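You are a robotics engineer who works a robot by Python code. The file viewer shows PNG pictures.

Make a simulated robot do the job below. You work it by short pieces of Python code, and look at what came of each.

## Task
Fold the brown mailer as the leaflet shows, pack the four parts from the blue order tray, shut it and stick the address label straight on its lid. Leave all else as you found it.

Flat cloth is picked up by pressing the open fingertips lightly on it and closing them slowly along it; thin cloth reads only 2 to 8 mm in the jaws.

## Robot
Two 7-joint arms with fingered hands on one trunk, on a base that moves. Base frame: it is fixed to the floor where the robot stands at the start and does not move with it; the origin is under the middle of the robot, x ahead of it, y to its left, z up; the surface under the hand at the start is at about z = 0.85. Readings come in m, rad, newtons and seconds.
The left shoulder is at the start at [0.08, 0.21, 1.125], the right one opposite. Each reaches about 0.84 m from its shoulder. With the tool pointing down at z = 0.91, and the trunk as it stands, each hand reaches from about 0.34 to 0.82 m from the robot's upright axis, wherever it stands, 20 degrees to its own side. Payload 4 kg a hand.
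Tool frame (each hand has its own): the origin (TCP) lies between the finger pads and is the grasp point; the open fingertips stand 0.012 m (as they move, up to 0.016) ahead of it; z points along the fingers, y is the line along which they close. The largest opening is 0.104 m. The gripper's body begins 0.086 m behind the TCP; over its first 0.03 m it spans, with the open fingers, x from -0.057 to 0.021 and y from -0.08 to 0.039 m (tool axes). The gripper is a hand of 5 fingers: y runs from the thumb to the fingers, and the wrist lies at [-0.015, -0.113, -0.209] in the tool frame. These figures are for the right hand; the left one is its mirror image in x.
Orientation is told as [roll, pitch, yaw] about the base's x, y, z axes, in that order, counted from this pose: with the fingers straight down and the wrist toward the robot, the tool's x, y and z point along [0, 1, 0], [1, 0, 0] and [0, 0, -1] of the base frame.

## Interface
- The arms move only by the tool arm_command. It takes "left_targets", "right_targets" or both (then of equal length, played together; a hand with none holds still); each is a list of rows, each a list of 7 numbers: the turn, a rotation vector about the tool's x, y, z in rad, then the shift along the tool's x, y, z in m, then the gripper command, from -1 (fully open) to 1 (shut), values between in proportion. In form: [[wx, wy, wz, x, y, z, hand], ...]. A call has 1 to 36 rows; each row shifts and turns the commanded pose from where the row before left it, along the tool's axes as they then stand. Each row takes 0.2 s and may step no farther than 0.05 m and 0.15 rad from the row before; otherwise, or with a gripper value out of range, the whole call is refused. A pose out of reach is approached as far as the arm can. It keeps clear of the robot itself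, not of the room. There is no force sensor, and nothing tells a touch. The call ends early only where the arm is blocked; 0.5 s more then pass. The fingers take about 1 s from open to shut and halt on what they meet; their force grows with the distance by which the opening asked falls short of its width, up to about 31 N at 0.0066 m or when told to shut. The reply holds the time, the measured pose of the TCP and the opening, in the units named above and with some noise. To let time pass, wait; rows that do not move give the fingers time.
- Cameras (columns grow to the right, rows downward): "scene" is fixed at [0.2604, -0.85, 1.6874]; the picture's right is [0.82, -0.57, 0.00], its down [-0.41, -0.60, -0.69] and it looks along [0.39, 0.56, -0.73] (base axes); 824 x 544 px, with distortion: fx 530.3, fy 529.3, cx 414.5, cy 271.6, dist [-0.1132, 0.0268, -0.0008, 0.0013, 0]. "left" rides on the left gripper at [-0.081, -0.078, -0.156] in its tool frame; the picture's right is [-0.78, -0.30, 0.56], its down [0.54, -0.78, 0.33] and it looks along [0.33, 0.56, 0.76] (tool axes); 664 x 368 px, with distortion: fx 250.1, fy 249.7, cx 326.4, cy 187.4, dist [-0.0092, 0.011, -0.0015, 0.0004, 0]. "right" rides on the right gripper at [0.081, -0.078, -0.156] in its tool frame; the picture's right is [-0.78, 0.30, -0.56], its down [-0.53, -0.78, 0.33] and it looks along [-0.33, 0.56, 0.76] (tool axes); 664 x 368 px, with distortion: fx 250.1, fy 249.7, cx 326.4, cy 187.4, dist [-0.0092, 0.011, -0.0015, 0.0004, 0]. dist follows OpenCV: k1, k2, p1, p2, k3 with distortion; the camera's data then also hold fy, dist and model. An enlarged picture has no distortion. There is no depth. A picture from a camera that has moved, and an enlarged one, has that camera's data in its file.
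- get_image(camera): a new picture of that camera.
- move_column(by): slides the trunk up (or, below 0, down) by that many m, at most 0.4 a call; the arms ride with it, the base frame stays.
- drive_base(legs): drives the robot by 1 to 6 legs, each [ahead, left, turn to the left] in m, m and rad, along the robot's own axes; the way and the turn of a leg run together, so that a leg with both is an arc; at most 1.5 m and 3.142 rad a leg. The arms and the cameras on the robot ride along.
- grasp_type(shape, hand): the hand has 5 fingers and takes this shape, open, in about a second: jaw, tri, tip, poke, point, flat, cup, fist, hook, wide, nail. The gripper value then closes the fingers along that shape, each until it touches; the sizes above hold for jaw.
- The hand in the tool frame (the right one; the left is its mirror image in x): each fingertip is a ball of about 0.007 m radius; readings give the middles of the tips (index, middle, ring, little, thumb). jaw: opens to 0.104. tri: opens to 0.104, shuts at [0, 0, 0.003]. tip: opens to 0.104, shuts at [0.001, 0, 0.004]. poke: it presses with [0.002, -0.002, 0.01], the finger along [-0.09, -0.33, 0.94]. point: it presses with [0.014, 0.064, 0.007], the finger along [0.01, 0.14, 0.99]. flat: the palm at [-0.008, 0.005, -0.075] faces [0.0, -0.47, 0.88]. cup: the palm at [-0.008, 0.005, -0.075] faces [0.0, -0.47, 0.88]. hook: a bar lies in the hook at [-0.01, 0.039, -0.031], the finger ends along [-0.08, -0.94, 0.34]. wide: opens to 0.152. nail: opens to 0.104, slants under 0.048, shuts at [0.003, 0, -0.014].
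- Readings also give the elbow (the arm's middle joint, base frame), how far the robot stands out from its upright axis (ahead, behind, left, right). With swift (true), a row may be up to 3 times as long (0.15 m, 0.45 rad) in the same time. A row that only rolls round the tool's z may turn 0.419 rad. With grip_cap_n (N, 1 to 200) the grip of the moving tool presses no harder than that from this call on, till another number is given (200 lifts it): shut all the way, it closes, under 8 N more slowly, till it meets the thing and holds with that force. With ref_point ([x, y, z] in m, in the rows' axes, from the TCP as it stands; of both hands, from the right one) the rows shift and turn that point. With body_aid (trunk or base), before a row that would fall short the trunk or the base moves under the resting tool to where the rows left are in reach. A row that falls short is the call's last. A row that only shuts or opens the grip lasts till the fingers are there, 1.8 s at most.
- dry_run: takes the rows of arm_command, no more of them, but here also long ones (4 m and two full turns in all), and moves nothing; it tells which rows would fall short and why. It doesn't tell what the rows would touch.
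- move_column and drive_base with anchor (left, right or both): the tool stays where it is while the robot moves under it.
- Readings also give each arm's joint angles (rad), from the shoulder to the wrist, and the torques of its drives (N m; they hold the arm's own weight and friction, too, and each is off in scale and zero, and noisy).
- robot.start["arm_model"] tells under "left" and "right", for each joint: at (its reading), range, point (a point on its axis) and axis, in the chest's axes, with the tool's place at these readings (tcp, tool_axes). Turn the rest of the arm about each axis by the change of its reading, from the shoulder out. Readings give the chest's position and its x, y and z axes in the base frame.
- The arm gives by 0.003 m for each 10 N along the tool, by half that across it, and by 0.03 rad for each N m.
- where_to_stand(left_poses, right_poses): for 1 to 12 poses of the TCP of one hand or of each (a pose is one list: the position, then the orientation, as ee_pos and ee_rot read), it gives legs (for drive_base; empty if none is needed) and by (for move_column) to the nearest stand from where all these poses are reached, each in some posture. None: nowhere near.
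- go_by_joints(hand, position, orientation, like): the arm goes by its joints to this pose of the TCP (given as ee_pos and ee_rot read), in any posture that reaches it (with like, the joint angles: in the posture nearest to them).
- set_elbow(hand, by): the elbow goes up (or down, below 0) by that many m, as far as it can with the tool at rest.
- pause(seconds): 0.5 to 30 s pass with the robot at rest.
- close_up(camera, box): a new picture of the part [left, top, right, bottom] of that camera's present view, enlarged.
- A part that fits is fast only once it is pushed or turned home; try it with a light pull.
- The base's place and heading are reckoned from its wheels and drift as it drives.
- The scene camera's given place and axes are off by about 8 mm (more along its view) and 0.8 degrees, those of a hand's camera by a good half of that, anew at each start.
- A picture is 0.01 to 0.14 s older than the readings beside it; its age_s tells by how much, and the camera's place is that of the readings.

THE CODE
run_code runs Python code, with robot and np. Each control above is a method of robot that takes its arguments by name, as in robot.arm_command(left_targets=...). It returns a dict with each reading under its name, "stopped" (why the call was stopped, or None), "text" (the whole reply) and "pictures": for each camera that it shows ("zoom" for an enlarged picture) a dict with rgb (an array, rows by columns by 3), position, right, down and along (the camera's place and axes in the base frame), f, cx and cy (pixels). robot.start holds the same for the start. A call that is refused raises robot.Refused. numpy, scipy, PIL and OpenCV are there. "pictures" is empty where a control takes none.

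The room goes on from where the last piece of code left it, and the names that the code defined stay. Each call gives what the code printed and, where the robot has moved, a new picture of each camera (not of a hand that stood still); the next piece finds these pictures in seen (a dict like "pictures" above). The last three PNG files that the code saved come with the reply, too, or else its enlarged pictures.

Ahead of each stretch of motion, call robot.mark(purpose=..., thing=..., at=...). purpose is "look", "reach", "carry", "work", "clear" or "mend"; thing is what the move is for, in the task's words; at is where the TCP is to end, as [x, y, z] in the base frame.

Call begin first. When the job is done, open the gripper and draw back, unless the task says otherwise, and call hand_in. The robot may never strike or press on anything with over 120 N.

Request:
begin()

```text
The code runs in /workdir/runs/start0.
time: 0.0
left_ee_pos: [0.5415, 0.3327, 1.1152]
left_ee_rot: [-0.001, 0.003, 0.0]
left_finger_gap: 0.1039
left_shape: jaw
left_fingertips: [[-0.0064, 0.0591, 0.0028], [0.012, 0.0591, 0.0044], [0.0279, 0.0605, 0.0004], [0.0431, 0.0572, -0.0192], [0.0, -0.0589, 0.0026]]
left_joint angles: [0.866, 1.508, -0.667, 1.454, 1.056, -1.843, 0.284]
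left_joint torques: [0.5, 12.61, 5.41, 1.16, -0.15, 0.73, -0.03]
left_elbow: [0.2654, 0.4433, 1.0932]
right_ee_pos: [0.3821, -0.4761, 1.0969]
right_ee_rot: [0.0, 0.002, -0.001]
right_finger_gap: 0.1033
right_shape: jaw
right_fingertips: [[0.0057, 0.0583, 0.0026], [-0.0107, 0.0592, 0.0035], [-0.028, 0.0587, 0.0004], [-0.0428, 0.0567, -0.0188], [-0.0006, -0.0594, 0.0021]]
right_joint angles: [1.361, 1.333, -0.457, 1.632, 1.251, -2.012, -0.061]
right_joint torques: [-1.49, 10.29, 4.08, 0.74, 0.16, 0.9, 0.01]
right_elbow: [0.133, -0.4942, 1.0382]
trunk travel left (down, up): [-0.5, 0.34]
robot x, y, heading: [-0.0028, 0.0034, -0.0]
stands out: [0.617, 0.27, 0.517, 0.554]
chest position: [0.0028, -0.0002, 1.1249]
chest axes: [[1.0, 0.0, -0.0023], [0.0, 1.0, 0.0004], [0.0023, -0.0004, 1.0]]
at 0 s; pictures: scene, right, left
```

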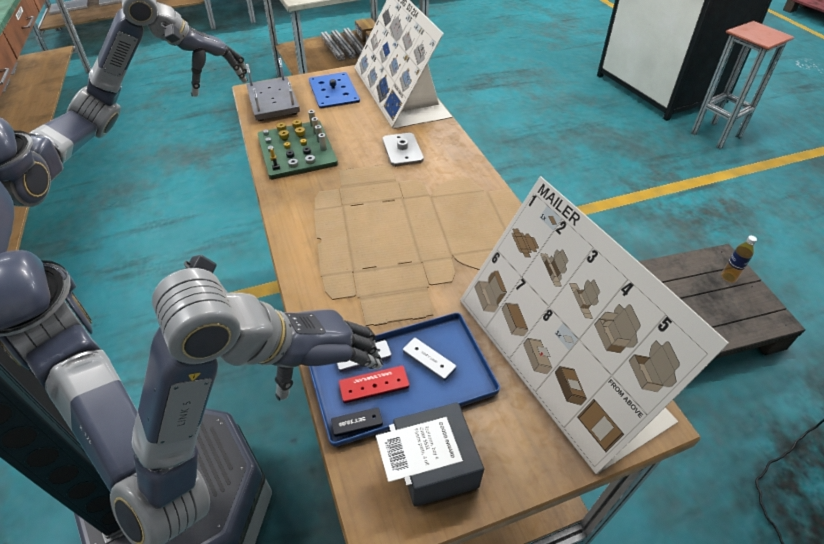

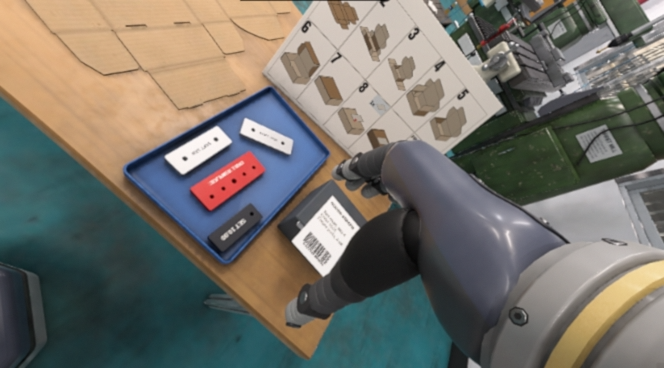

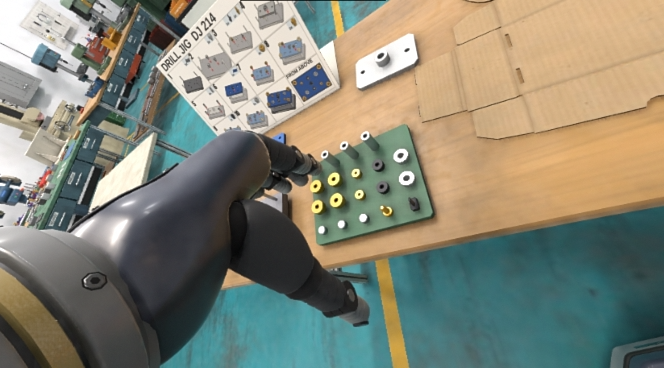

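```python
from PIL import Image
import cv2
print(robot.start.keys())
print(robot.start['arm_model'])
def save(r,name,key='zoom'):
    Image.fromarray(r['pictures'][key]['rgb']).save(name)
r=robot.close_up(camera='scene',box=[450,165,740,485]); save(r,'leaf.png')
print({k:v for k,v in r['pictures']['zoom'].items() if k!='rgb'}, r['pictures']['zoom']['rgb'].shape)
r=robot.close_up(camera='scene',box=[295,155,535,335]); save(r,'mailer.png')
r=robot.close_up(camera='scene',box=[295,300,515,520]); save(r,'tray.png')
```

```text
dict_keys(['stopped', 'text', 'time', 'left_ee_pos', 'left_ee_rot', 'left_finger_gap', 'left_shape', 'left_fingertips', 'left_joint angles', 'left_joint torques', 'left_elbow', 'right_ee_pos', 'right_ee_rot', 'right_finger_gap', 'right_shape', 'right_fingertips', 'right_joint angles', 'right_joint torques', 'right_elbow', 'trunk travel left (down, up)', 'robot x, y, heading', 'stands out', 'chest position', 'chest axes', 'pictures', 'arm_model'])
{'left': {'at': [0.86603, 1.50744, -0.66637, 1.45316, 1.0554, -1.84289, 0.28484], 'range': [[-1.8675, 1.8675], [-1.15192, 2.16421], [-2.56563, 2.56563], [0.03491, 2.56563], [-2.86234, 2.86234], [-2.00713, 2.00713], [-3.00197, 3.00197]], 'point': [[0.0773, 0.2105, 0.0702], [0.0775, 0.2104, 0.0002], [0.1357, 0.2788, -0.0054], [0.2614, 0.4457, -0.0342], [0.3049, 0.4038, 0.0431], [0.4219, 0.3486, 0.2008], [0.4642, 0.3486, 0.145]], 'axis': [[-0.0023, 0.0004, 1.0], [0.7617, -0.6479, 0.002], [-0.6467, -0.7602, 0.0622], [0.5748, -0.5394, -0.6154], [-0.5738, 0.2705, -0.773], [-0.2243, -0.9597, -0.1693], [-0.6044, 0.0007, 0.7967]], 'slides': [False, False, False, False, False, False, False], 'tcp': [0.5361, 0.3335, -0.0081], 'tool_axes': [[0.0004, 1.0, -0.0006], [1.0, -0.0004, 0.0033], [0.0033, -0.0006, -1.0]]}, 'right':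 {'at': [1.36048, 1.33378, -0.45763, 1.63241, 1.25158, -2.01219, -0.06074], 'range': [[-1.8675, 1.8675], [-1.15192, 2.16421], [-2.56563, 2.56563], [0.03491, 2.56563], [-2.86234, 2.86234], [-2.00713, 2.00713], [-3.00197, 3.00197]], 'point': [[0.0773, -0.2095, 0.0704], [0.0775, -0.2096, 0.0004], [0.0958, -0.2951, -0.0207], [0.129, -0.4925, -0.0873], [0.1686, -0.4787, 0.0014], [0.2625, -0.4898, 0.1821], [0.3048, -0.4898, 0.1263]], 'axis': [[0.0023, -0.0004, -1.0], [-0.978, -0.2087, -0.0021], [0.2034, -0.9507, -0.2339], [-0.8567, -0.2885, 0.4276], [0.4606, -0.0546, 0.8859], [-0.0484, -0.9982, -0.0364], [0.6046, -0.0003, -0.7965]], 'slides': [False, False, False, False, False, False, False], 'tcp': [0.3767, -0.4749, -0.0268], 'tool_axes': [[0.0002, 1.0, -0.0003], [1.0, -0.0001, 0.0035], [0.0035, -0.0003, -1.0]]}}
{'position': array([ 0.2604, -0.85  ,  1.6874]), 'right': array([ 0.8232, -0.5677,  0.    ]), 'down': array([-0.4135, -0.5996, -0.6852]), 'along': array([ 0.389 ,  0.5641, -0.7284]), 'f': 850.0, 'cx': 107.0, 'cy': 178.7, 'age_s': 0.088} (543, 824, 3)
at 0 s; pictures: leaf.png, mailer.png, tray.png
```

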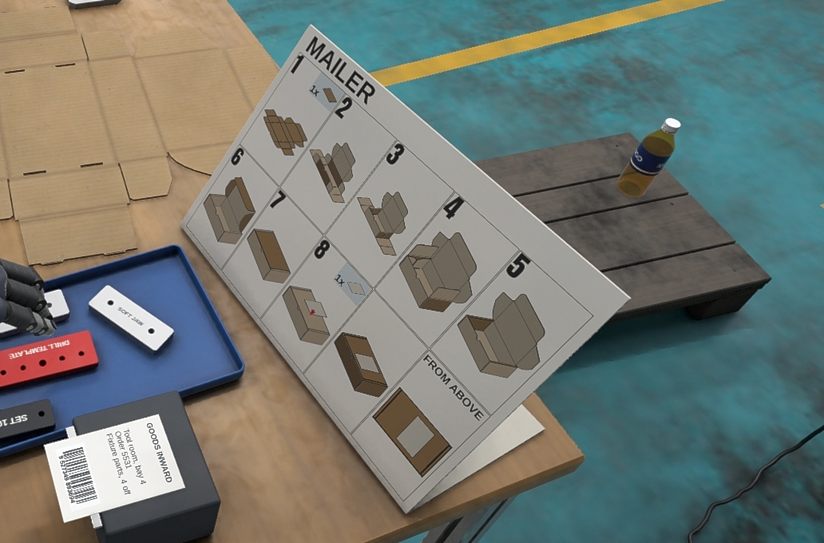

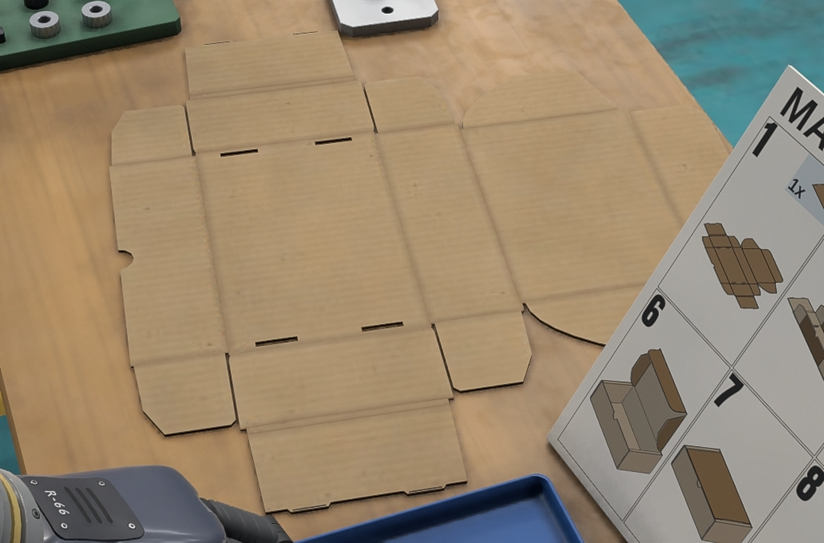

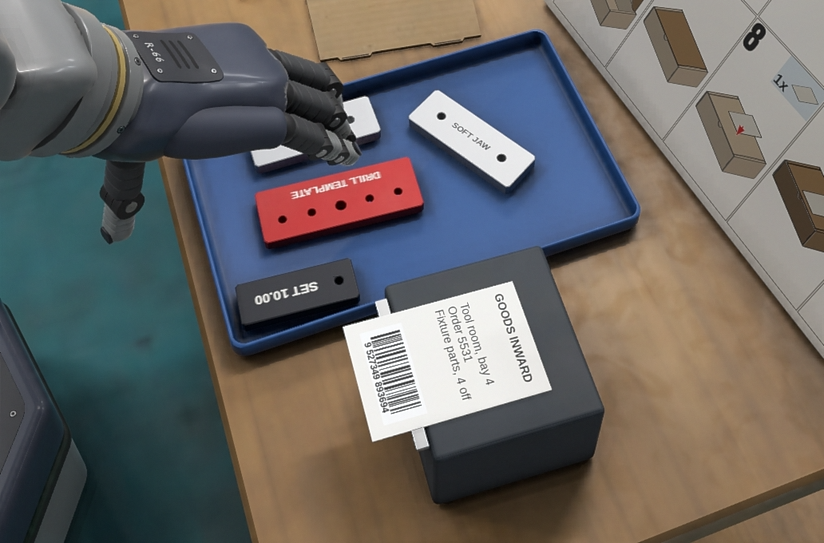

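```python
r=robot.close_up(camera='scene',box=[495,205,610,325]); save(r,'l1.png')
r=robot.close_up(camera='scene',box=[575,285,700,410]); save(r,'l2.png')
r=robot.close_up(camera='scene',box=[465,255,590,380]); save(r,'l3.png')
```

```text
at 0 s; pictures: l1.png, l2.png, l3.png
```

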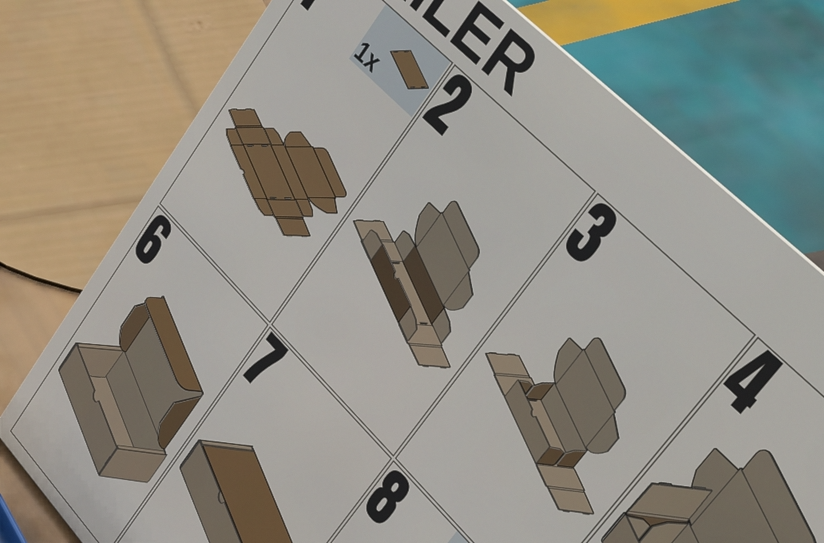

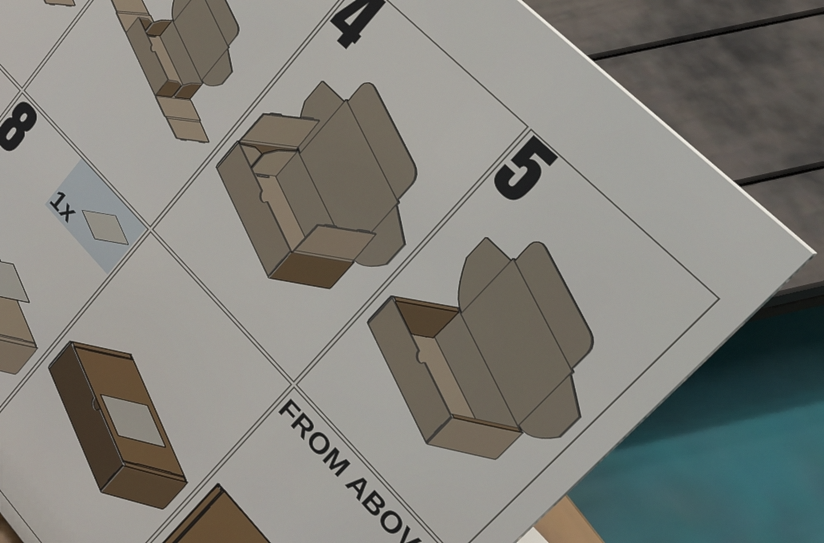

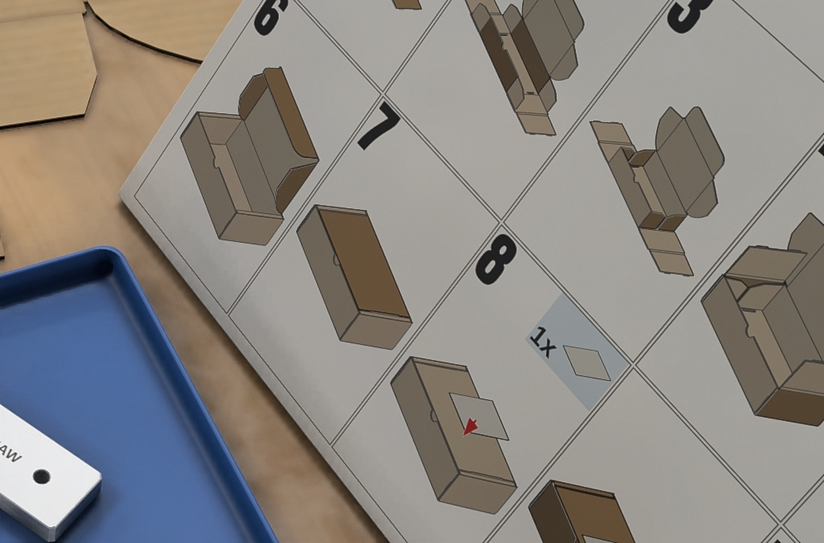

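```python
r=robot.close_up(camera='scene',box=[520,340,650,470]); save(r,'l4.png')
r=robot.close_up(camera='right',box=[260,0,500,170]); save(r,'l5.png')
r=robot.close_up(camera='left',box=[400,0,664,160]); save(r,'l6.png')
```

```text
at 0 s; pictures: l4.png, l5.png, l6.png
```

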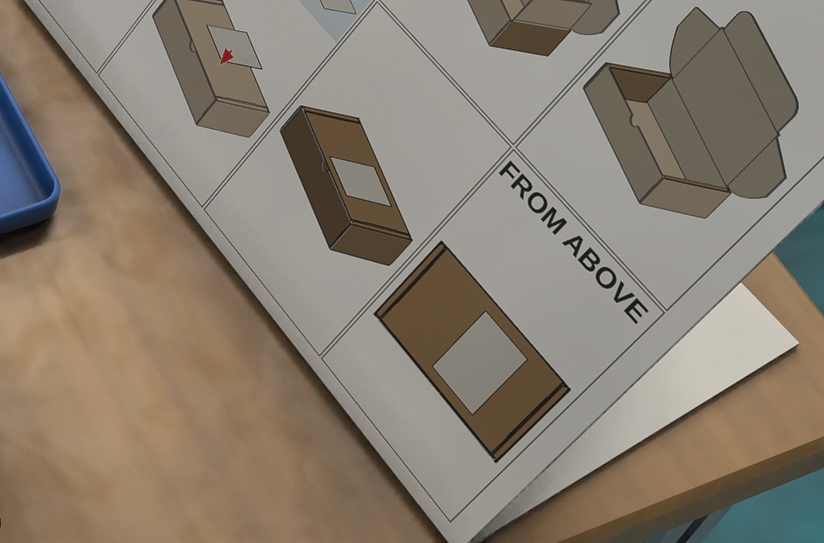

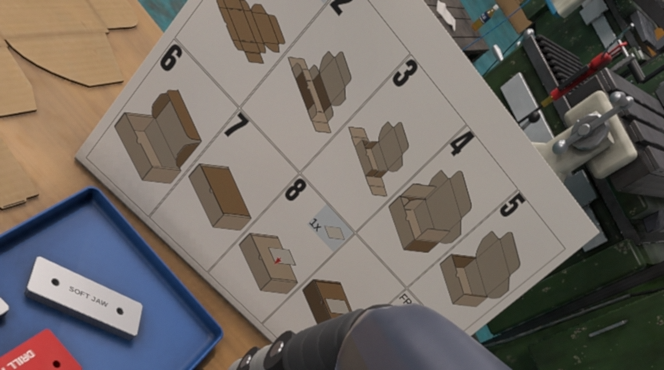

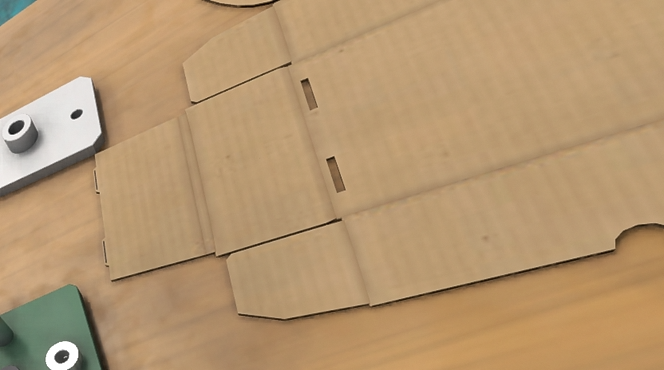

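```python
from scipy.spatial.transform import Rotation as Rot
from PIL import ImageDraw
for c in ['scene','left','right']:
    p=robot.start['pictures'][c]
    print(c,{k:v for k,v in p.items() if k!='rgb'})
def proj(p,P):
    P=np.asarray(P,float); d=P-np.array(p['position'])
    x=d@np.array(p['right']); y=d@np.array(p['down']); z=d@np.array(p['along'])
    x=x/z;y=y/z
    if 'dist' in p and p['dist'] is not None:
        k1,k2,p1,p2,k3=p['dist']; r2=x*x+y*y; rad=1+k1*r2+k2*r2*r2+k3*r2**3
        x,y=x*rad+2*p1*x*y+p2*(r2+2*x*x), y*rad+p1*(r2+2*y*y)+2*p2*x*y
    fx=p.get('fx',p['f']); fy=p.get('fy',p['f'])
    u=np.stack([fx*x+p['cx'],fy*y+p['cy']],-1)
    return np.where((z>0)[...,None],u,-1e4)
def ray(p,uv):
    fx=p.get('fx',p['f']); fy=p.get('fy',p['f'])
    if 'dist' in p and p['dist'] is not None:
        K=np.array([[fx,0,p['cx']],[0,fy,p['cy']],[0,0,1.]])
        x,y=cv2.undistortPointsIter(np.array([[uv]],float),K,np.array(p['dist'],float),None,None,(3,50,1e-9))[0,0]
    else: x=(uv[0]-p['cx'])/fx; y=(uv[1]-p['cy'])/fy
    d=x*np.array(p['right'])+y*np.array(p['down'])+np.array(p['along'])
    return np.array(p['position']),d/np.linalg.norm(d)
def onz(p,uv,z):
    o,d=ray(p,uv); return o+d*(z-o[2])/d[2]
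def tri(lst):
    A=np.zeros((3,3));b=np.zeros(3)
    rs=[ray(p,uv) for p,uv in lst]
    for o,d in rs:
        M=np.eye(3)-np.outer(d,d);A+=M;b+=M@o
    P=np.linalg.solve(A,b)
    return P,[float(np.linalg.norm(np.cross(P-o,d))) for o,d in rs]
def ortho(p,xr,yr,z,res=0.001,grid=0.05):
    # picture: up = +x, left = +y
    xs=np.arange(xr[1],xr[0],-res); ys=np.arange(yr[1],yr[0],-res)
    X,Y=np.meshgrid(xs,ys,indexing='ij')
    uv=proj(p,np.stack([X,Y,np.full_like(X,z)],-1)).astype(np.float32)
    im=cv2.remap(p['rgb'],uv[...,0],uv[...,1],cv2.INTER_CUBIC)
    im=Image.fromarray(im); d=ImageDraw.Draw(im,'RGBA')
    if grid:
        for x in np.arange(np.ceil(xr[0]/grid)*grid,xr[1],grid):
            r=(xr[1]-x)/res; d.line([(0,r),(im.width,r)],fill=(0,255,255,70)); d.text((2,r),f'{x:.2f}',fill=(255,255,0))
        for y in np.arange(np.ceil(yr[0]/grid)*grid,yr[1],grid):
            c=(yr[1]-y)/res; d.line([(c,0),(c,im.height)],fill=(0,255,255,70)); d.text((c+2,2),f'{y:.2f}',fill=(255,255,0))
    return im
S0=robot.start['pictures']
ortho(S0['scene'],(0.3,1.05),(-0.7,0.55),0.85).save('o1.png')
ortho(S0['left'],(0.3,1.05),(-0.7,0.55),0.85).save('o2.png')
ortho(S0['right'],(0.3,1.05),(-0.7,0.55),0.85).save('o3.png')
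```

```text
scene {'position': array([ 0.2604, -0.85  ,  1.6874]), 'right': array([ 0.8232, -0.5677,  0.    ]), 'down': array([-0.4135, -0.5996, -0.6852]), 'along': array([ 0.389 ,  0.5641, -0.7284]), 'f': 530.3, 'cx': 414.5, 'cy': 271.6, 'fy': 529.3, 'dist': array([-0.1132,  0.0268, -0.0008,  0.0013,  0.    ]), 'model': 'radial', 'age_s': 0.088}
left {'position': array([0.4631, 0.2509, 1.2699]), 'right': array([-0.2971, -0.7749, -0.5581]), 'down': array([-0.7767,  0.536 , -0.3309]), 'along': array([ 0.5555,  0.3351, -0.7611]), 'f': 250.1, 'cx': 326.4, 'cy': 187.4, 'fy': 249.7, 'dist': array([-0.0092,  0.011 , -0.0015,  0.0004,  0.    ]), 'model': 'radial', 'age_s': 0.042}
right {'position': array([ 0.305 , -0.3947,  1.2514]), 'right': array([ 0.2972, -0.7763,  0.5559]), 'down': array([-0.7782, -0.5342, -0.3301]), 'along': array([ 0.5532, -0.3345, -0.7629]), 'f': 250.1, 'cx': 326.4, 'cy': 187.4, 'fy': 249.7, 'dist': array([-0.0092,  0.011 , -0.0015,  0.0004,  0.    ]), 'model': 'radial', 'age_s': 0.03}
at 0 s; pictures: o1.png, o2.png, o3.png
```

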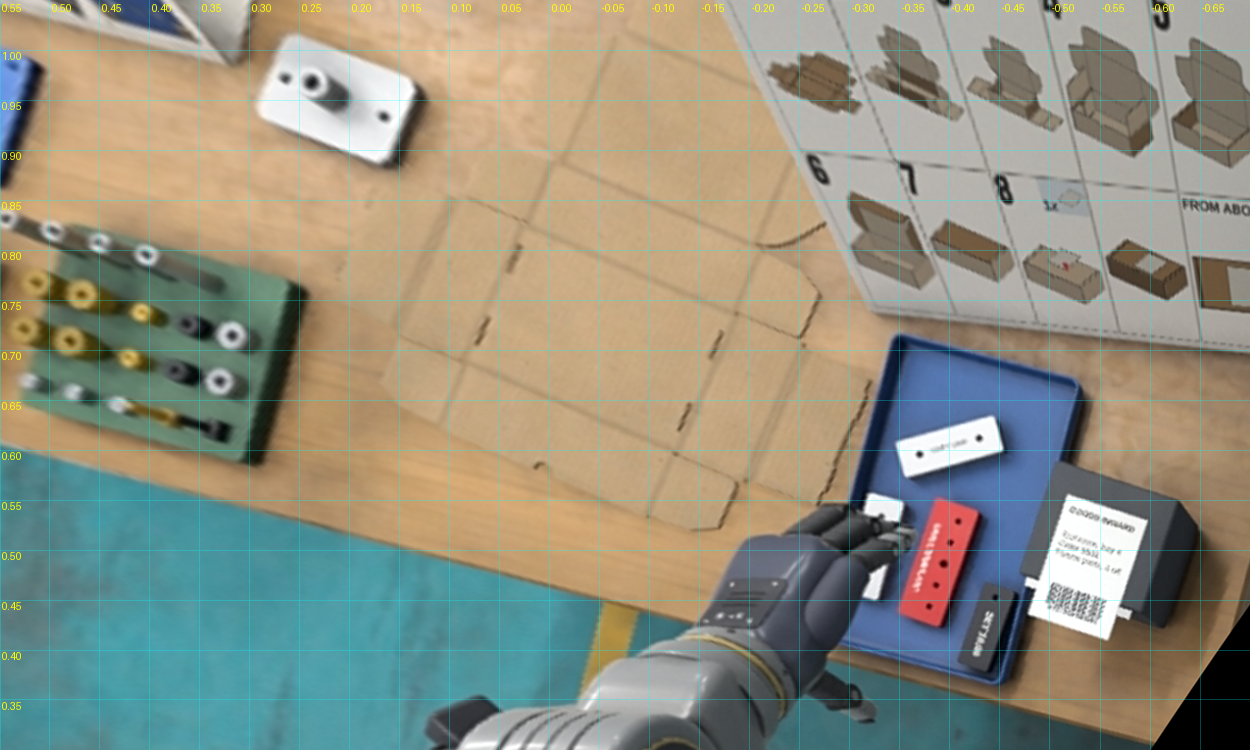

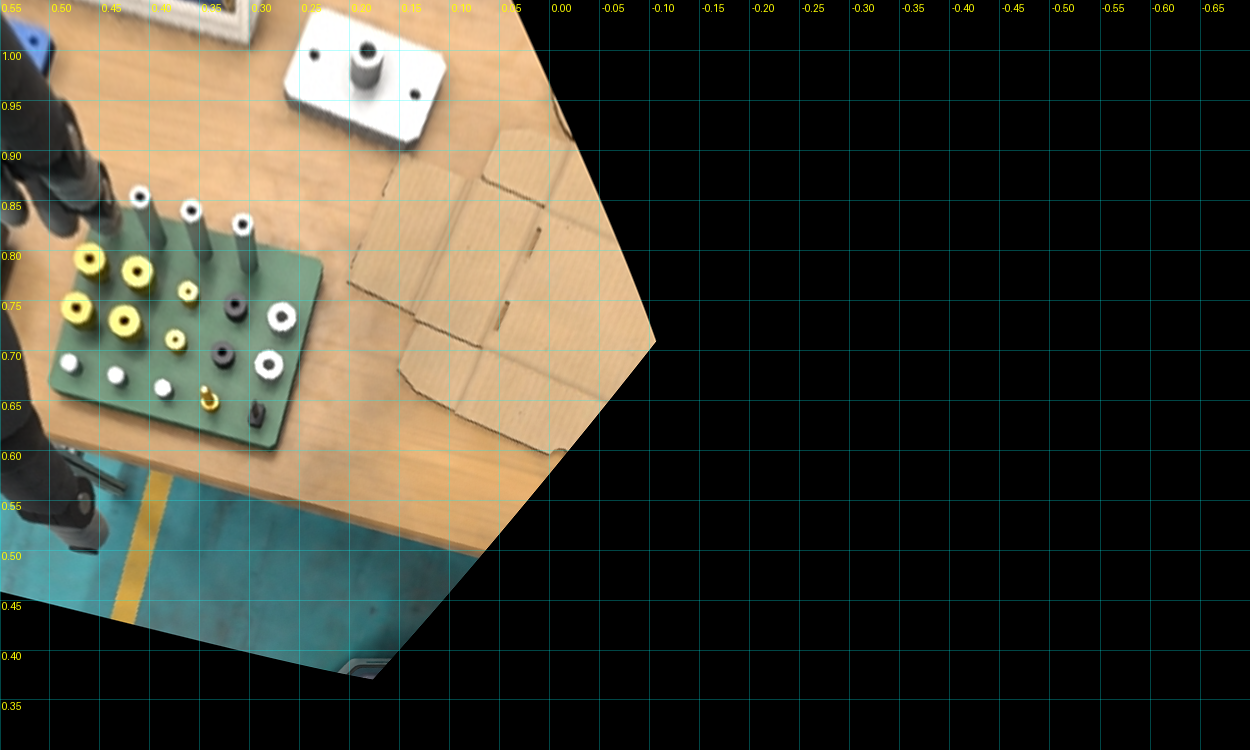

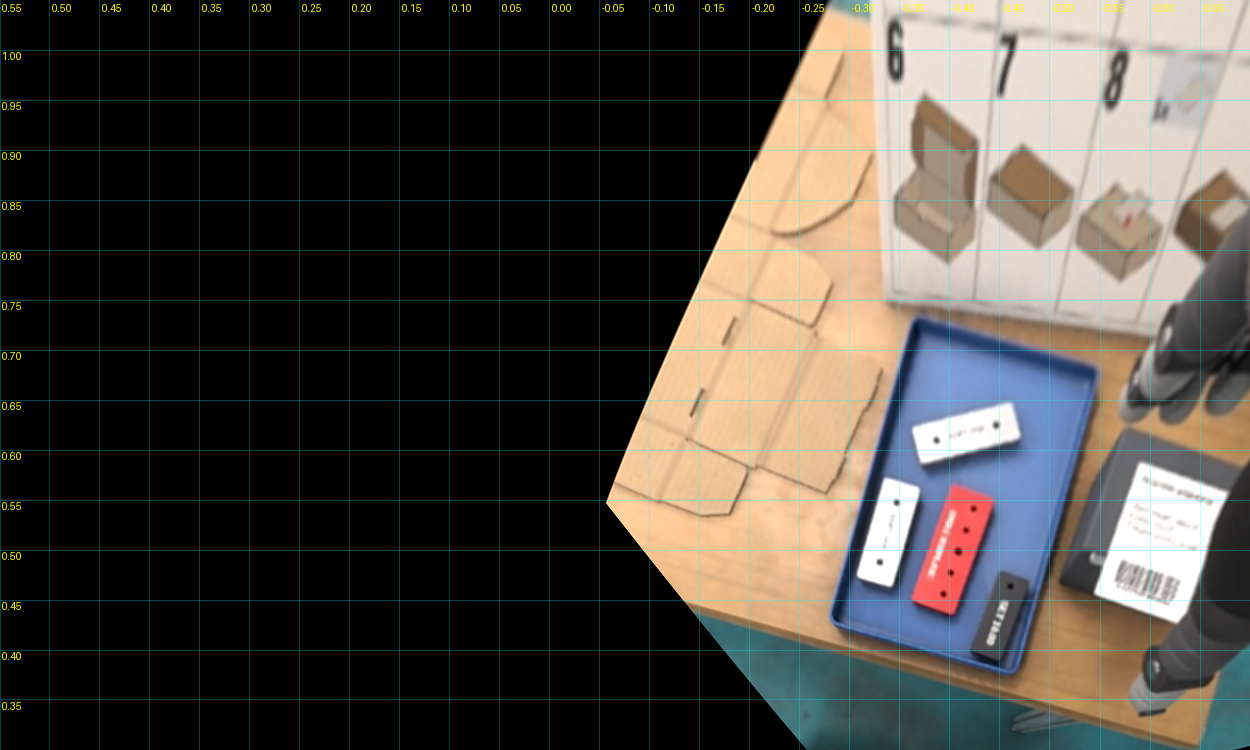

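```python
Z={}
def cu(cam,box,name):
    r=robot.close_up(camera=cam,box=box); save(r,name+'.png'); Z[name]=r['pictures']['zoom']; return Z[name]
cu('scene',[305,240,445,332],'a1')
cu('scene',[390,215,530,307],'a2')
cu('scene',[300,160,440,252],'a3')
```

```text
at 0 s; pictures: a1.png, a2.png, a3.png
```

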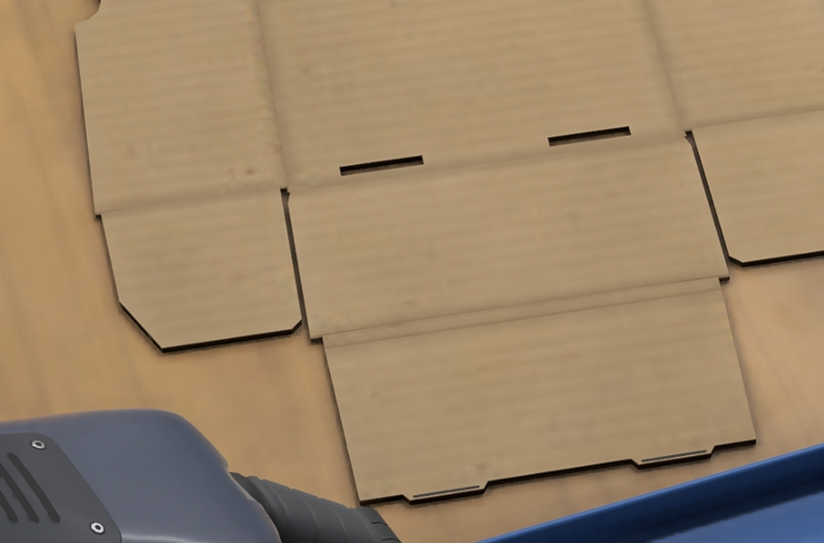

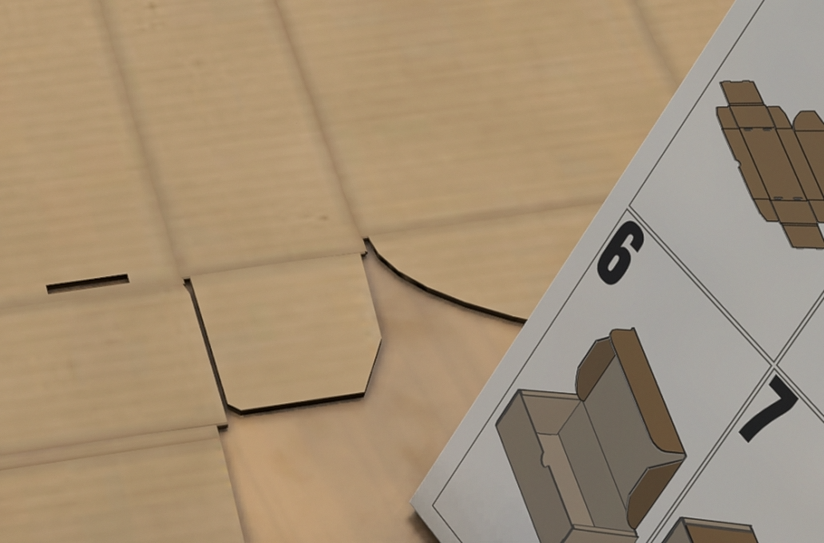

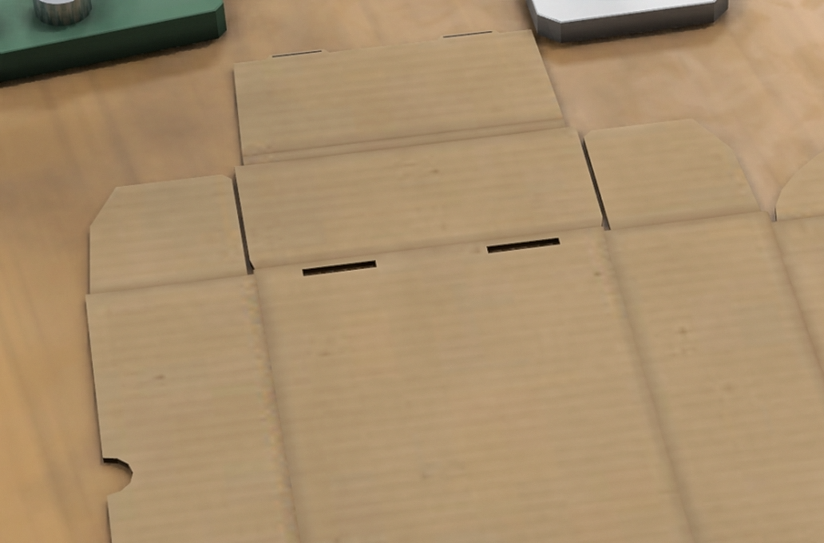

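```python
cu('right',[20,0,170,90],'b1')
cu('right',[130,20,280,115],'b2')
cu('right',[170,0,320,85],'b3')
```

```text
at 0 s; pictures: b1.png, b2.png, b3.png
```

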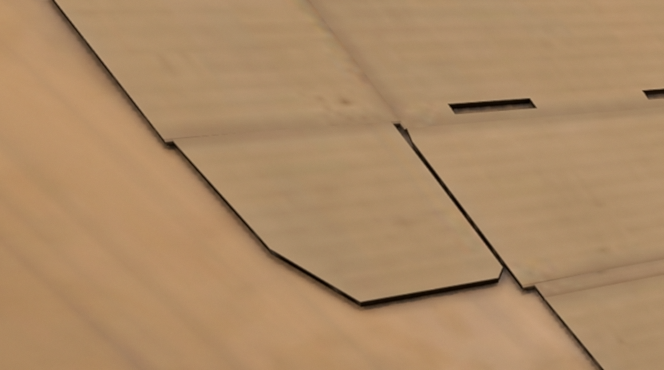

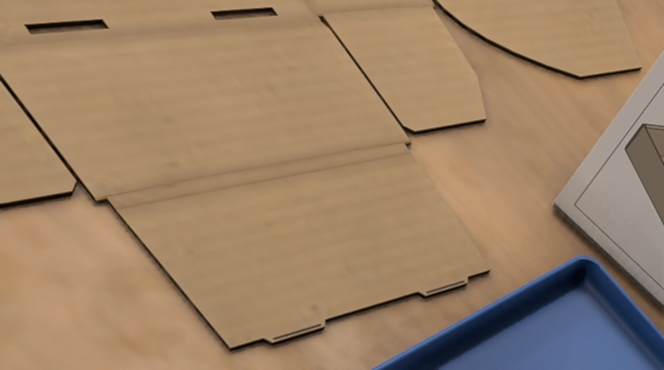

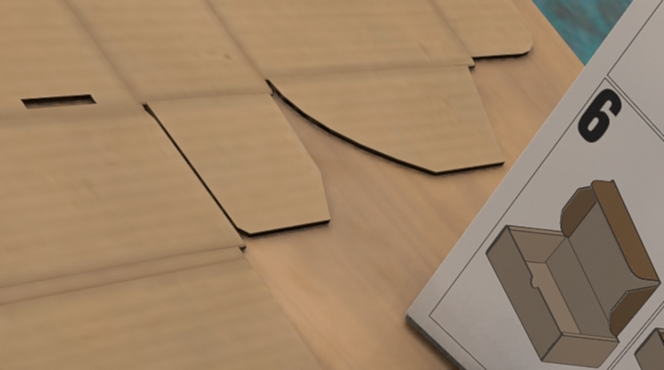

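```python
cu('left',[405,40,555,145],'c1')
cu('left',[514,60,664,145],'c2')
cu('scene',[390,160,530,252],'a4')
```

```text
at 0 s; pictures: c1.png, c2.png, a4.png
```

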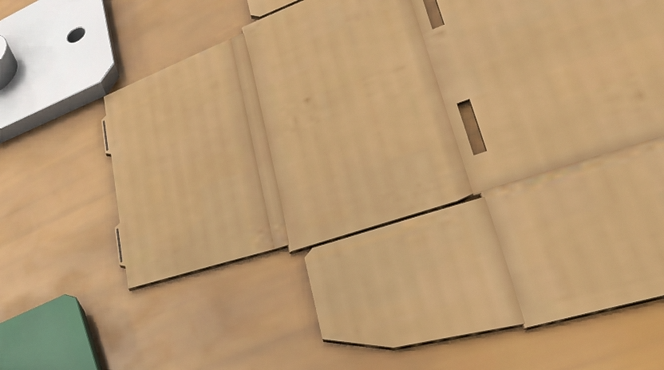

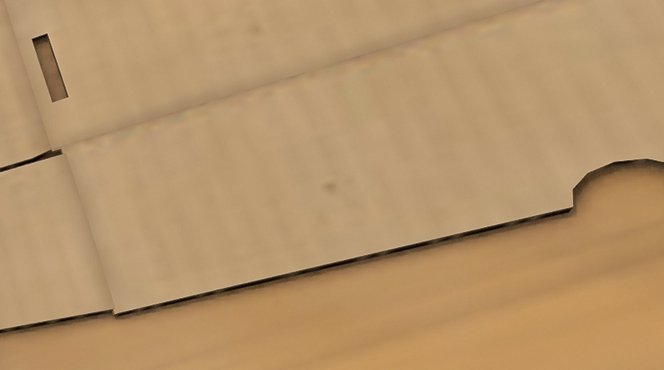

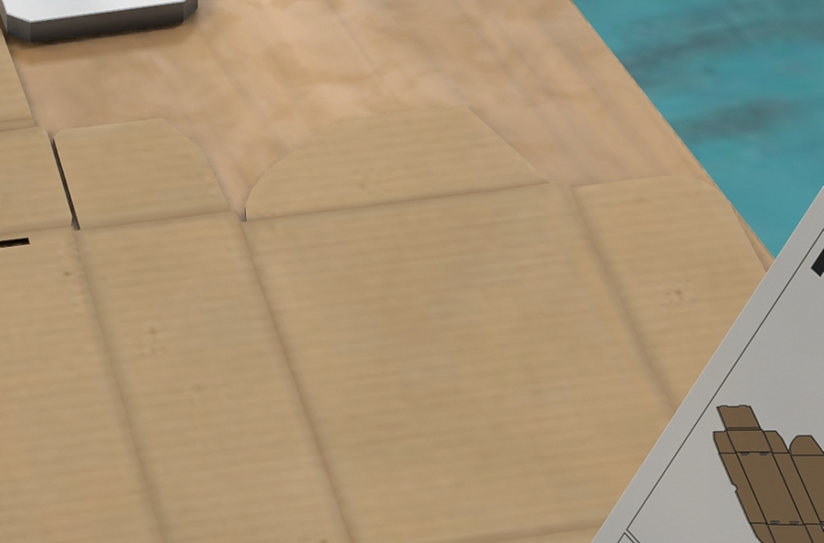

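```python
from scipy.optimize import least_squares
obs={
'P1':[('a1',(95,213)),('b1',(163,141))],
'P2':[('a1',(119,301)),('b1',(269,250))],
'P3':[('a1',(163,348)),('b1',(361,302))],
'P4':[('a1',(292,328)),('b1',(497,279))],
'P5':[('a1',(340,167)),('b1',(448,104))],
'P6':[('a1',(422,156)),('b1',(531,98))],
'P7':[('a1',(360,501)),('b2',(230,347))],
'P8':[('a1',(755,439)),('b2',(490,269))],
'P9':[('a2',(364,393)),('b3',(329,219))],
'P10':[('a2',(241,410)),('b3',(249,233))],
'P11':[('a2',(369,238)),('b3',(270,80))],
'Q1':[('a3',(86,295)),('c2',(114,314))],
'Q2':[('a3',(90,228)),('c1',(396,347))],
'Q3':[('a3',(116,186)),('c1',(324,340))],
'Q4':[('a3',(234,64)),('c1',(129,288))],
'Q5':[('a3',(533,29)),('c1',(105,96))],
'Q6':[('a3',(303,269)),('c1',(471,154))],
'Q7':[('a3',(375,261)),('c1',(457,102))],
'Q8':[('a3',(103,459)),('c2',(573,208))],
}
for k,v in obs.items():
    P,e=tri([(Z[n],uv) for n,uv in v]); print(k,P.round(4),np.round(e,4))
camof={'a':0,'b':1,'c':2}
def corr(p,x):
    R=Rot.from_rotvec(x[:3]).as_matrix(); q=dict(p)
    for k in ['right','down','along']: q[k]=R@np.array(p[k])
    q['position']=np.array(p['position'])+x[3:6]; return q
keys=list(obs)
def res(x):
    r=[]
    for i,k in enumerate(keys):
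        P=np.array([x[19+2*i],x[20+2*i],x[18]])
        for n,uv in obs[k]:
            c=camof[n[0]]; r+=list((proj(corr(Z[n],x[6*c:6*c+6]),P)-uv)/1.2)
    r+=list(x[0:3]/0.008)+list(x[3:6]/0.006)
    for c in (1,2): r+=list(x[6*c:6*c+3]/0.005)+list(x[6*c+3:6*c+6]/0.003)
    return np.array(r)
x0=np.concatenate([np.zeros(18),[0.853],np.concatenate([onz(Z[obs[k][1][0]],obs[k][1][1],0.853)[:2] for k in keys])])
s=least_squares(res,x0); x=s.x
print(s.cost,x[:18].reshape(3,6).round(4),x[18]); 
cov=np.linalg.inv(s.jac.T@s.jac); print(np.sqrt(np.diag(cov))[18:21])
for i,k in enumerate(keys): print(k,x[19+2*i:21+2*i].round(4))
XC=x[:18].reshape(3,6).copy(); ZT=x[18]
```

```text
P1 [ 0.516  -0.1459  0.9032] [0.0003 0.0003]
P2 [ 0.5059 -0.1814  0.8987] [0.0007 0.0007]
P3 [ 0.51   -0.2039  0.8941] [0.0012 0.0012]
P4 [ 0.5516 -0.2167  0.8877] [0.0003 0.0003]
P5 [ 0.6018 -0.1645  0.8902] [0.0009 0.0009]
P6 [ 0.6295 -0.1746  0.8881] [0.0009 0.0009]
P7 [ 0.5365 -0.2865  0.8803] [0.0018 0.0018]
P8 [ 0.6595 -0.3359  0.8735] [0.0001 0.0001]
P9 [ 0.7421 -0.2886  0.8735] [0.0009 0.0009]
P10 [ 0.7005 -0.2719  0.8757] [0.0008 0.0008]
P11 [ 0.7876 -0.232   0.877 ] [0.002 0.002]
Q1 [0.6254 0.1008 0.8601] [0.0063 0.0063]
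Q2 [0.6463 0.1379 0.8616] [0.0063 0.0063]
Q3 [0.6675 0.156  0.8625] [0.0056 0.0056]
Q4 [0.7515 0.2045 0.8635] [0.0056 0.0056]
Q5 [0.8751 0.1508 0.8633] [0.0044 0.0044]
Q6 [0.7071 0.0642 0.8612] [0.0061 0.0061]
Q7 [0.7342 0.0515 0.8615] [0.0058 0.0058]
Q8 [0.5854 0.0081 0.8593] [0.0062 0.0062]
9.020953879131067 [[-0.0032 -0.0039 -0.0085  0.0026 -0.001  -0.0009]
 [-0.0022  0.0002  0.0057 -0.0017  0.0005  0.0022]
 [ 0.0031  0.0011 -0.0012  0.0011 -0.0002 -0.002 ]] 0.8520306329887944
[0.00353967 0.00260274 0.00251422]
P1 [ 0.5443 -0.1076]
P2 [ 0.531  -0.1505]
P3 [ 0.5333 -0.1785]
P4 [ 0.5749 -0.1967]
P5 [ 0.6301 -0.1387]
P6 [ 0.6583 -0.1514]
P7 [ 0.5548 -0.2755]
P8 [ 0.6797 -0.3304]
P9 [ 0.7659 -0.2809]
P10 [ 0.7243 -0.2623]
P11 [ 0.8163 -0.2197]
Q1 [0.6351 0.0985]
Q2 [0.657  0.1361]
Q3 [0.679  0.1545]
Q4 [0.7655 0.204 ]
Q5 [0.8911 0.1491]
Q6 [0.7181 0.061 ]
Q7 [0.7456 0.048 ]
Q8 [0.5936 0.0049]
at 0 s; pictures: none, as the robot has not moved
```

```python
def fix(p,cam):
    # apply the fitted mount correction
    if cam=='scene': return corr(p,XC[0])
    i=1 if cam=='right' else 2
    p0=S0[cam]; B0=np.array([p0['right'],p0['down'],p0['along']]).T; B=np.array([p['right'],p['down'],p['along']]).T
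    T=B@B0.T
    return corr(p,np.concatenate([T@XC[i,:3],T@XC[i,3:]]))
def ortho2(p,org,ang,ur,vr,z,res=0.0005,grid=0.02,lab=True):
    us=np.arange(ur[1],ur[0],-res); vs=np.arange(vr[1],vr[0],-res)
    U,V=np.meshgrid(us,vs,indexing='ij'); c,s=np.cos(ang),np.sin(ang)
    X=org[0]+c*U-s*V; Y=org[1]+s*U+c*V
    uv=proj(p,np.stack([X,Y,np.full_like(X,z)],-1)).astype(np.float32)
    im=cv2.remap(p['rgb'],uv[...,0],uv[...,1],cv2.INTER_CUBIC)
    im=Image.fromarray(im); d=ImageDraw.Draw(im,'RGBA')
    if grid:
        for x in np.arange(np.ceil(ur[0]/grid)*grid,ur[1],grid):
            r=(ur[1]-x)/res; d.line([(0,r),(im.width,r)],fill=(0,255,255,50)); d.text((2,r),f'{x*1000:.0f}',fill=(255,255,0))
        for y in np.arange(np.ceil(vr[0]/grid)*grid,vr[1],grid):
            cc=(vr[1]-y)/res; d.line([(cc,0),(cc,im.height)],fill=(0,255,255,50)); d.text((cc+2,2),f'{y*1000:.0f}',fill=(255,255,0))
    return im
P=lambda n,uv,z=0.852: onz(fix(Z[n],{'a':'scene','b':'right','c':'left'}[n[0]]),uv,z)
P1=P('a1',(95,213));Q1=P('a3',(86,295))
d=Q1-P1; ang=np.arctan2(d[1],d[0])-np.pi/2; print(np.degrees(ang),np.linalg.norm(d))
slots=[P('a1',(382,165)),P('a1',(589,136)),P('a3',(339,268)),P('a3',(523,245))]
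org=np.mean(slots,0); print(org)
def loc(Pw,org_=None,ang_=None):
    o=org if org_ is None else org_; a=ang if ang_ is None else ang_
    d=np.asarray(Pw)[:2]-o[:2]; c,s=np.cos(a),np.sin(a); return np.array([c*d[0]+s*d[1],-s*d[0]+c*d[1]])
pts={'front R corner':('a1',(95,213)),'ear root':('a1',(102,213)),'ear ch1':('a1',(119,301)),'ear ch2':('a1',(163,348)),'ear c3':('a1',(292,328)),'ear c4':('a1',(301,319)),'ear root2':('a1',(281,188)),'base corner':('a1',(288,188)),
'side root f':('a1',(289,195)),'side top f':('a1',(311,338)),'roll f':('a1',(323,337)),'roll f2':('a1',(326,348)),'inner f':('a1',(360,501)),'inner b':('a1',(755,439)),'tab1a':('a1',(403,494)),'tab1b':('a1',(411,501)),'tab1c':('a1',(483,490)),'tab2':('a1',(640,465)),'tab2b':('a1',(710,454)),
'side top b':('a1',(729,277)),'roll b':('a1',(719,278)),'base corner b':('a1',(686,131)),'slot1a':('a1',(340,167)),'slot1b':('a1',(424,163)),'slot2a':('a1',(548,138)),'slot2b':('a1',(631,134)),
'bear1':('a2',(191,279)),'bear2':('a2',(228,404)),'bear3':('a2',(241,410)),'bear4':('a2',(364,393)),'bear5':('a2',(381,339)),'bear6':('a2',(362,254)),'backtop':('a2',(367,252)),'lid root':('a2',(369,238)),
'wing tip1':('b3',(437,172)),'wing tip2':('b3',(504,162)),'wing root2':('b3',(470,67)),'lid corner':('b3',(474,65)),'tuck root':('b3',(472,57)),'tuck c':('b3',(520,53)),'tuck c2':('b3',(533,42)),
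'L wing root':('a4',(245,220)),'L wing tip1':('a4',(380,110)),'L wing tip2':('a4',(465,105)),'L wing root2':('a4',(548,183)),'L tuck root':('a4',(570,186)),'L tuck':('a4',(690,175)),'L base b':('a3',(607,228)),'L base f':('a3',(253,275)),'Q1':('a3',(86,295)),'Q4':('a3',(234,64)),'Q5':('a3',(533,29)),'notch':('a3',(103,459)),'notch d':('a3',(132,474)),'notch2':('a3',(106,496))}
for k,(n,uv) in pts.items(): print(k,(loc(P(n,uv))*1000).round(1))
r=robot.close_up(camera='scene',box=[280,140,580,340]); Z['aa']=r['pictures']['zoom']
ortho2(fix(Z['aa'],'scene'),org,ang,(-0.2,0.38),(-0.33,0.33),0.852).save('o1.png')
ortho2(fix(S0['scene'],'scene'),org,ang,(-0.35,0.45),(-0.7,0.55),0.85,res=0.001,grid=0.05).save('o2.png')
```

```text
-23.81120807602471 0.22446951766252746
[ 0.7227349  -0.06267743  0.852     ]
front R corner [-145.1 -113.1]
ear root [-142.6 -113.6]
ear ch1 [-140.  -157.6]
ear ch2 [-126.6 -182.5]
ear c3 [ -81. -182.]
ear c4 [ -77.4 -178.4]
ear root2 [ -76.9 -113.6]
base corner [ -74.4 -114.1]
side root f [ -74.4 -117.7]
side top f [ -75.  -187.9]
roll f [ -70.8 -188.2]
roll f2 [ -70.4 -193.5]
inner f [ -67.7 -262.7]
inner b [  68.8 -262.1]
tab1a [ -53.  -262.5]
tab1b [ -50.8 -265.9]
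tab1c [ -26.3 -266. ]
tab2 [  27.9 -265.7]
tab2b [  52.2 -265.6]
side top b [  75.8 -187.9]
roll b [  72.2 -187.7]
base corner b [  75.6 -113.3]
slot1a [ -54.2 -107.1]
slot1b [ -23.3 -111. ]
slot2a [  24.1 -107.1]
slot2b [  55.1 -110.9]
bear1 [  78.  -114.1]
bear2 [  78.2 -178.3]
bear3 [  82.2 -182. ]
bear4 [ 127.7 -182.5]
bear5 [ 140.4 -157.6]
bear6 [ 144.2 -113.5]
backtop [ 146.3 -112.8]
lid root [ 148.9 -105.7]
wing tip1 [ 210.4 -166.6]
wing tip2 [ 261.2 -166.7]
wing root2 [ 285.3 -106.5]
lid corner [ 289.4 -105.4]
tuck root [ 292.1 -100.3]
tuck c [332.6 -99.6]
tuck c2 [350.1 -92.7]
L wing root [147.5 105.2]
L wing tip1 [223.4 169.6]
L wing tip2 [261.6 166. ]
L wing root2 [282.1 105.2]
L tuck root [290.9 101.3]
L tuck [344.5  98.9]
L base b [ 76.  113.6]
L base f [-75.5 111.1]
Q1 [-145.1  111.4]
Q4 [-68.6 260.8]
Q5 [ 68.7 261.8]
notch [-145.2    9.8]
notch d [-134.7   -1. ]
notch2 [-145.6  -11.6]
at 0 s; pictures: o1.png, o2.png
```

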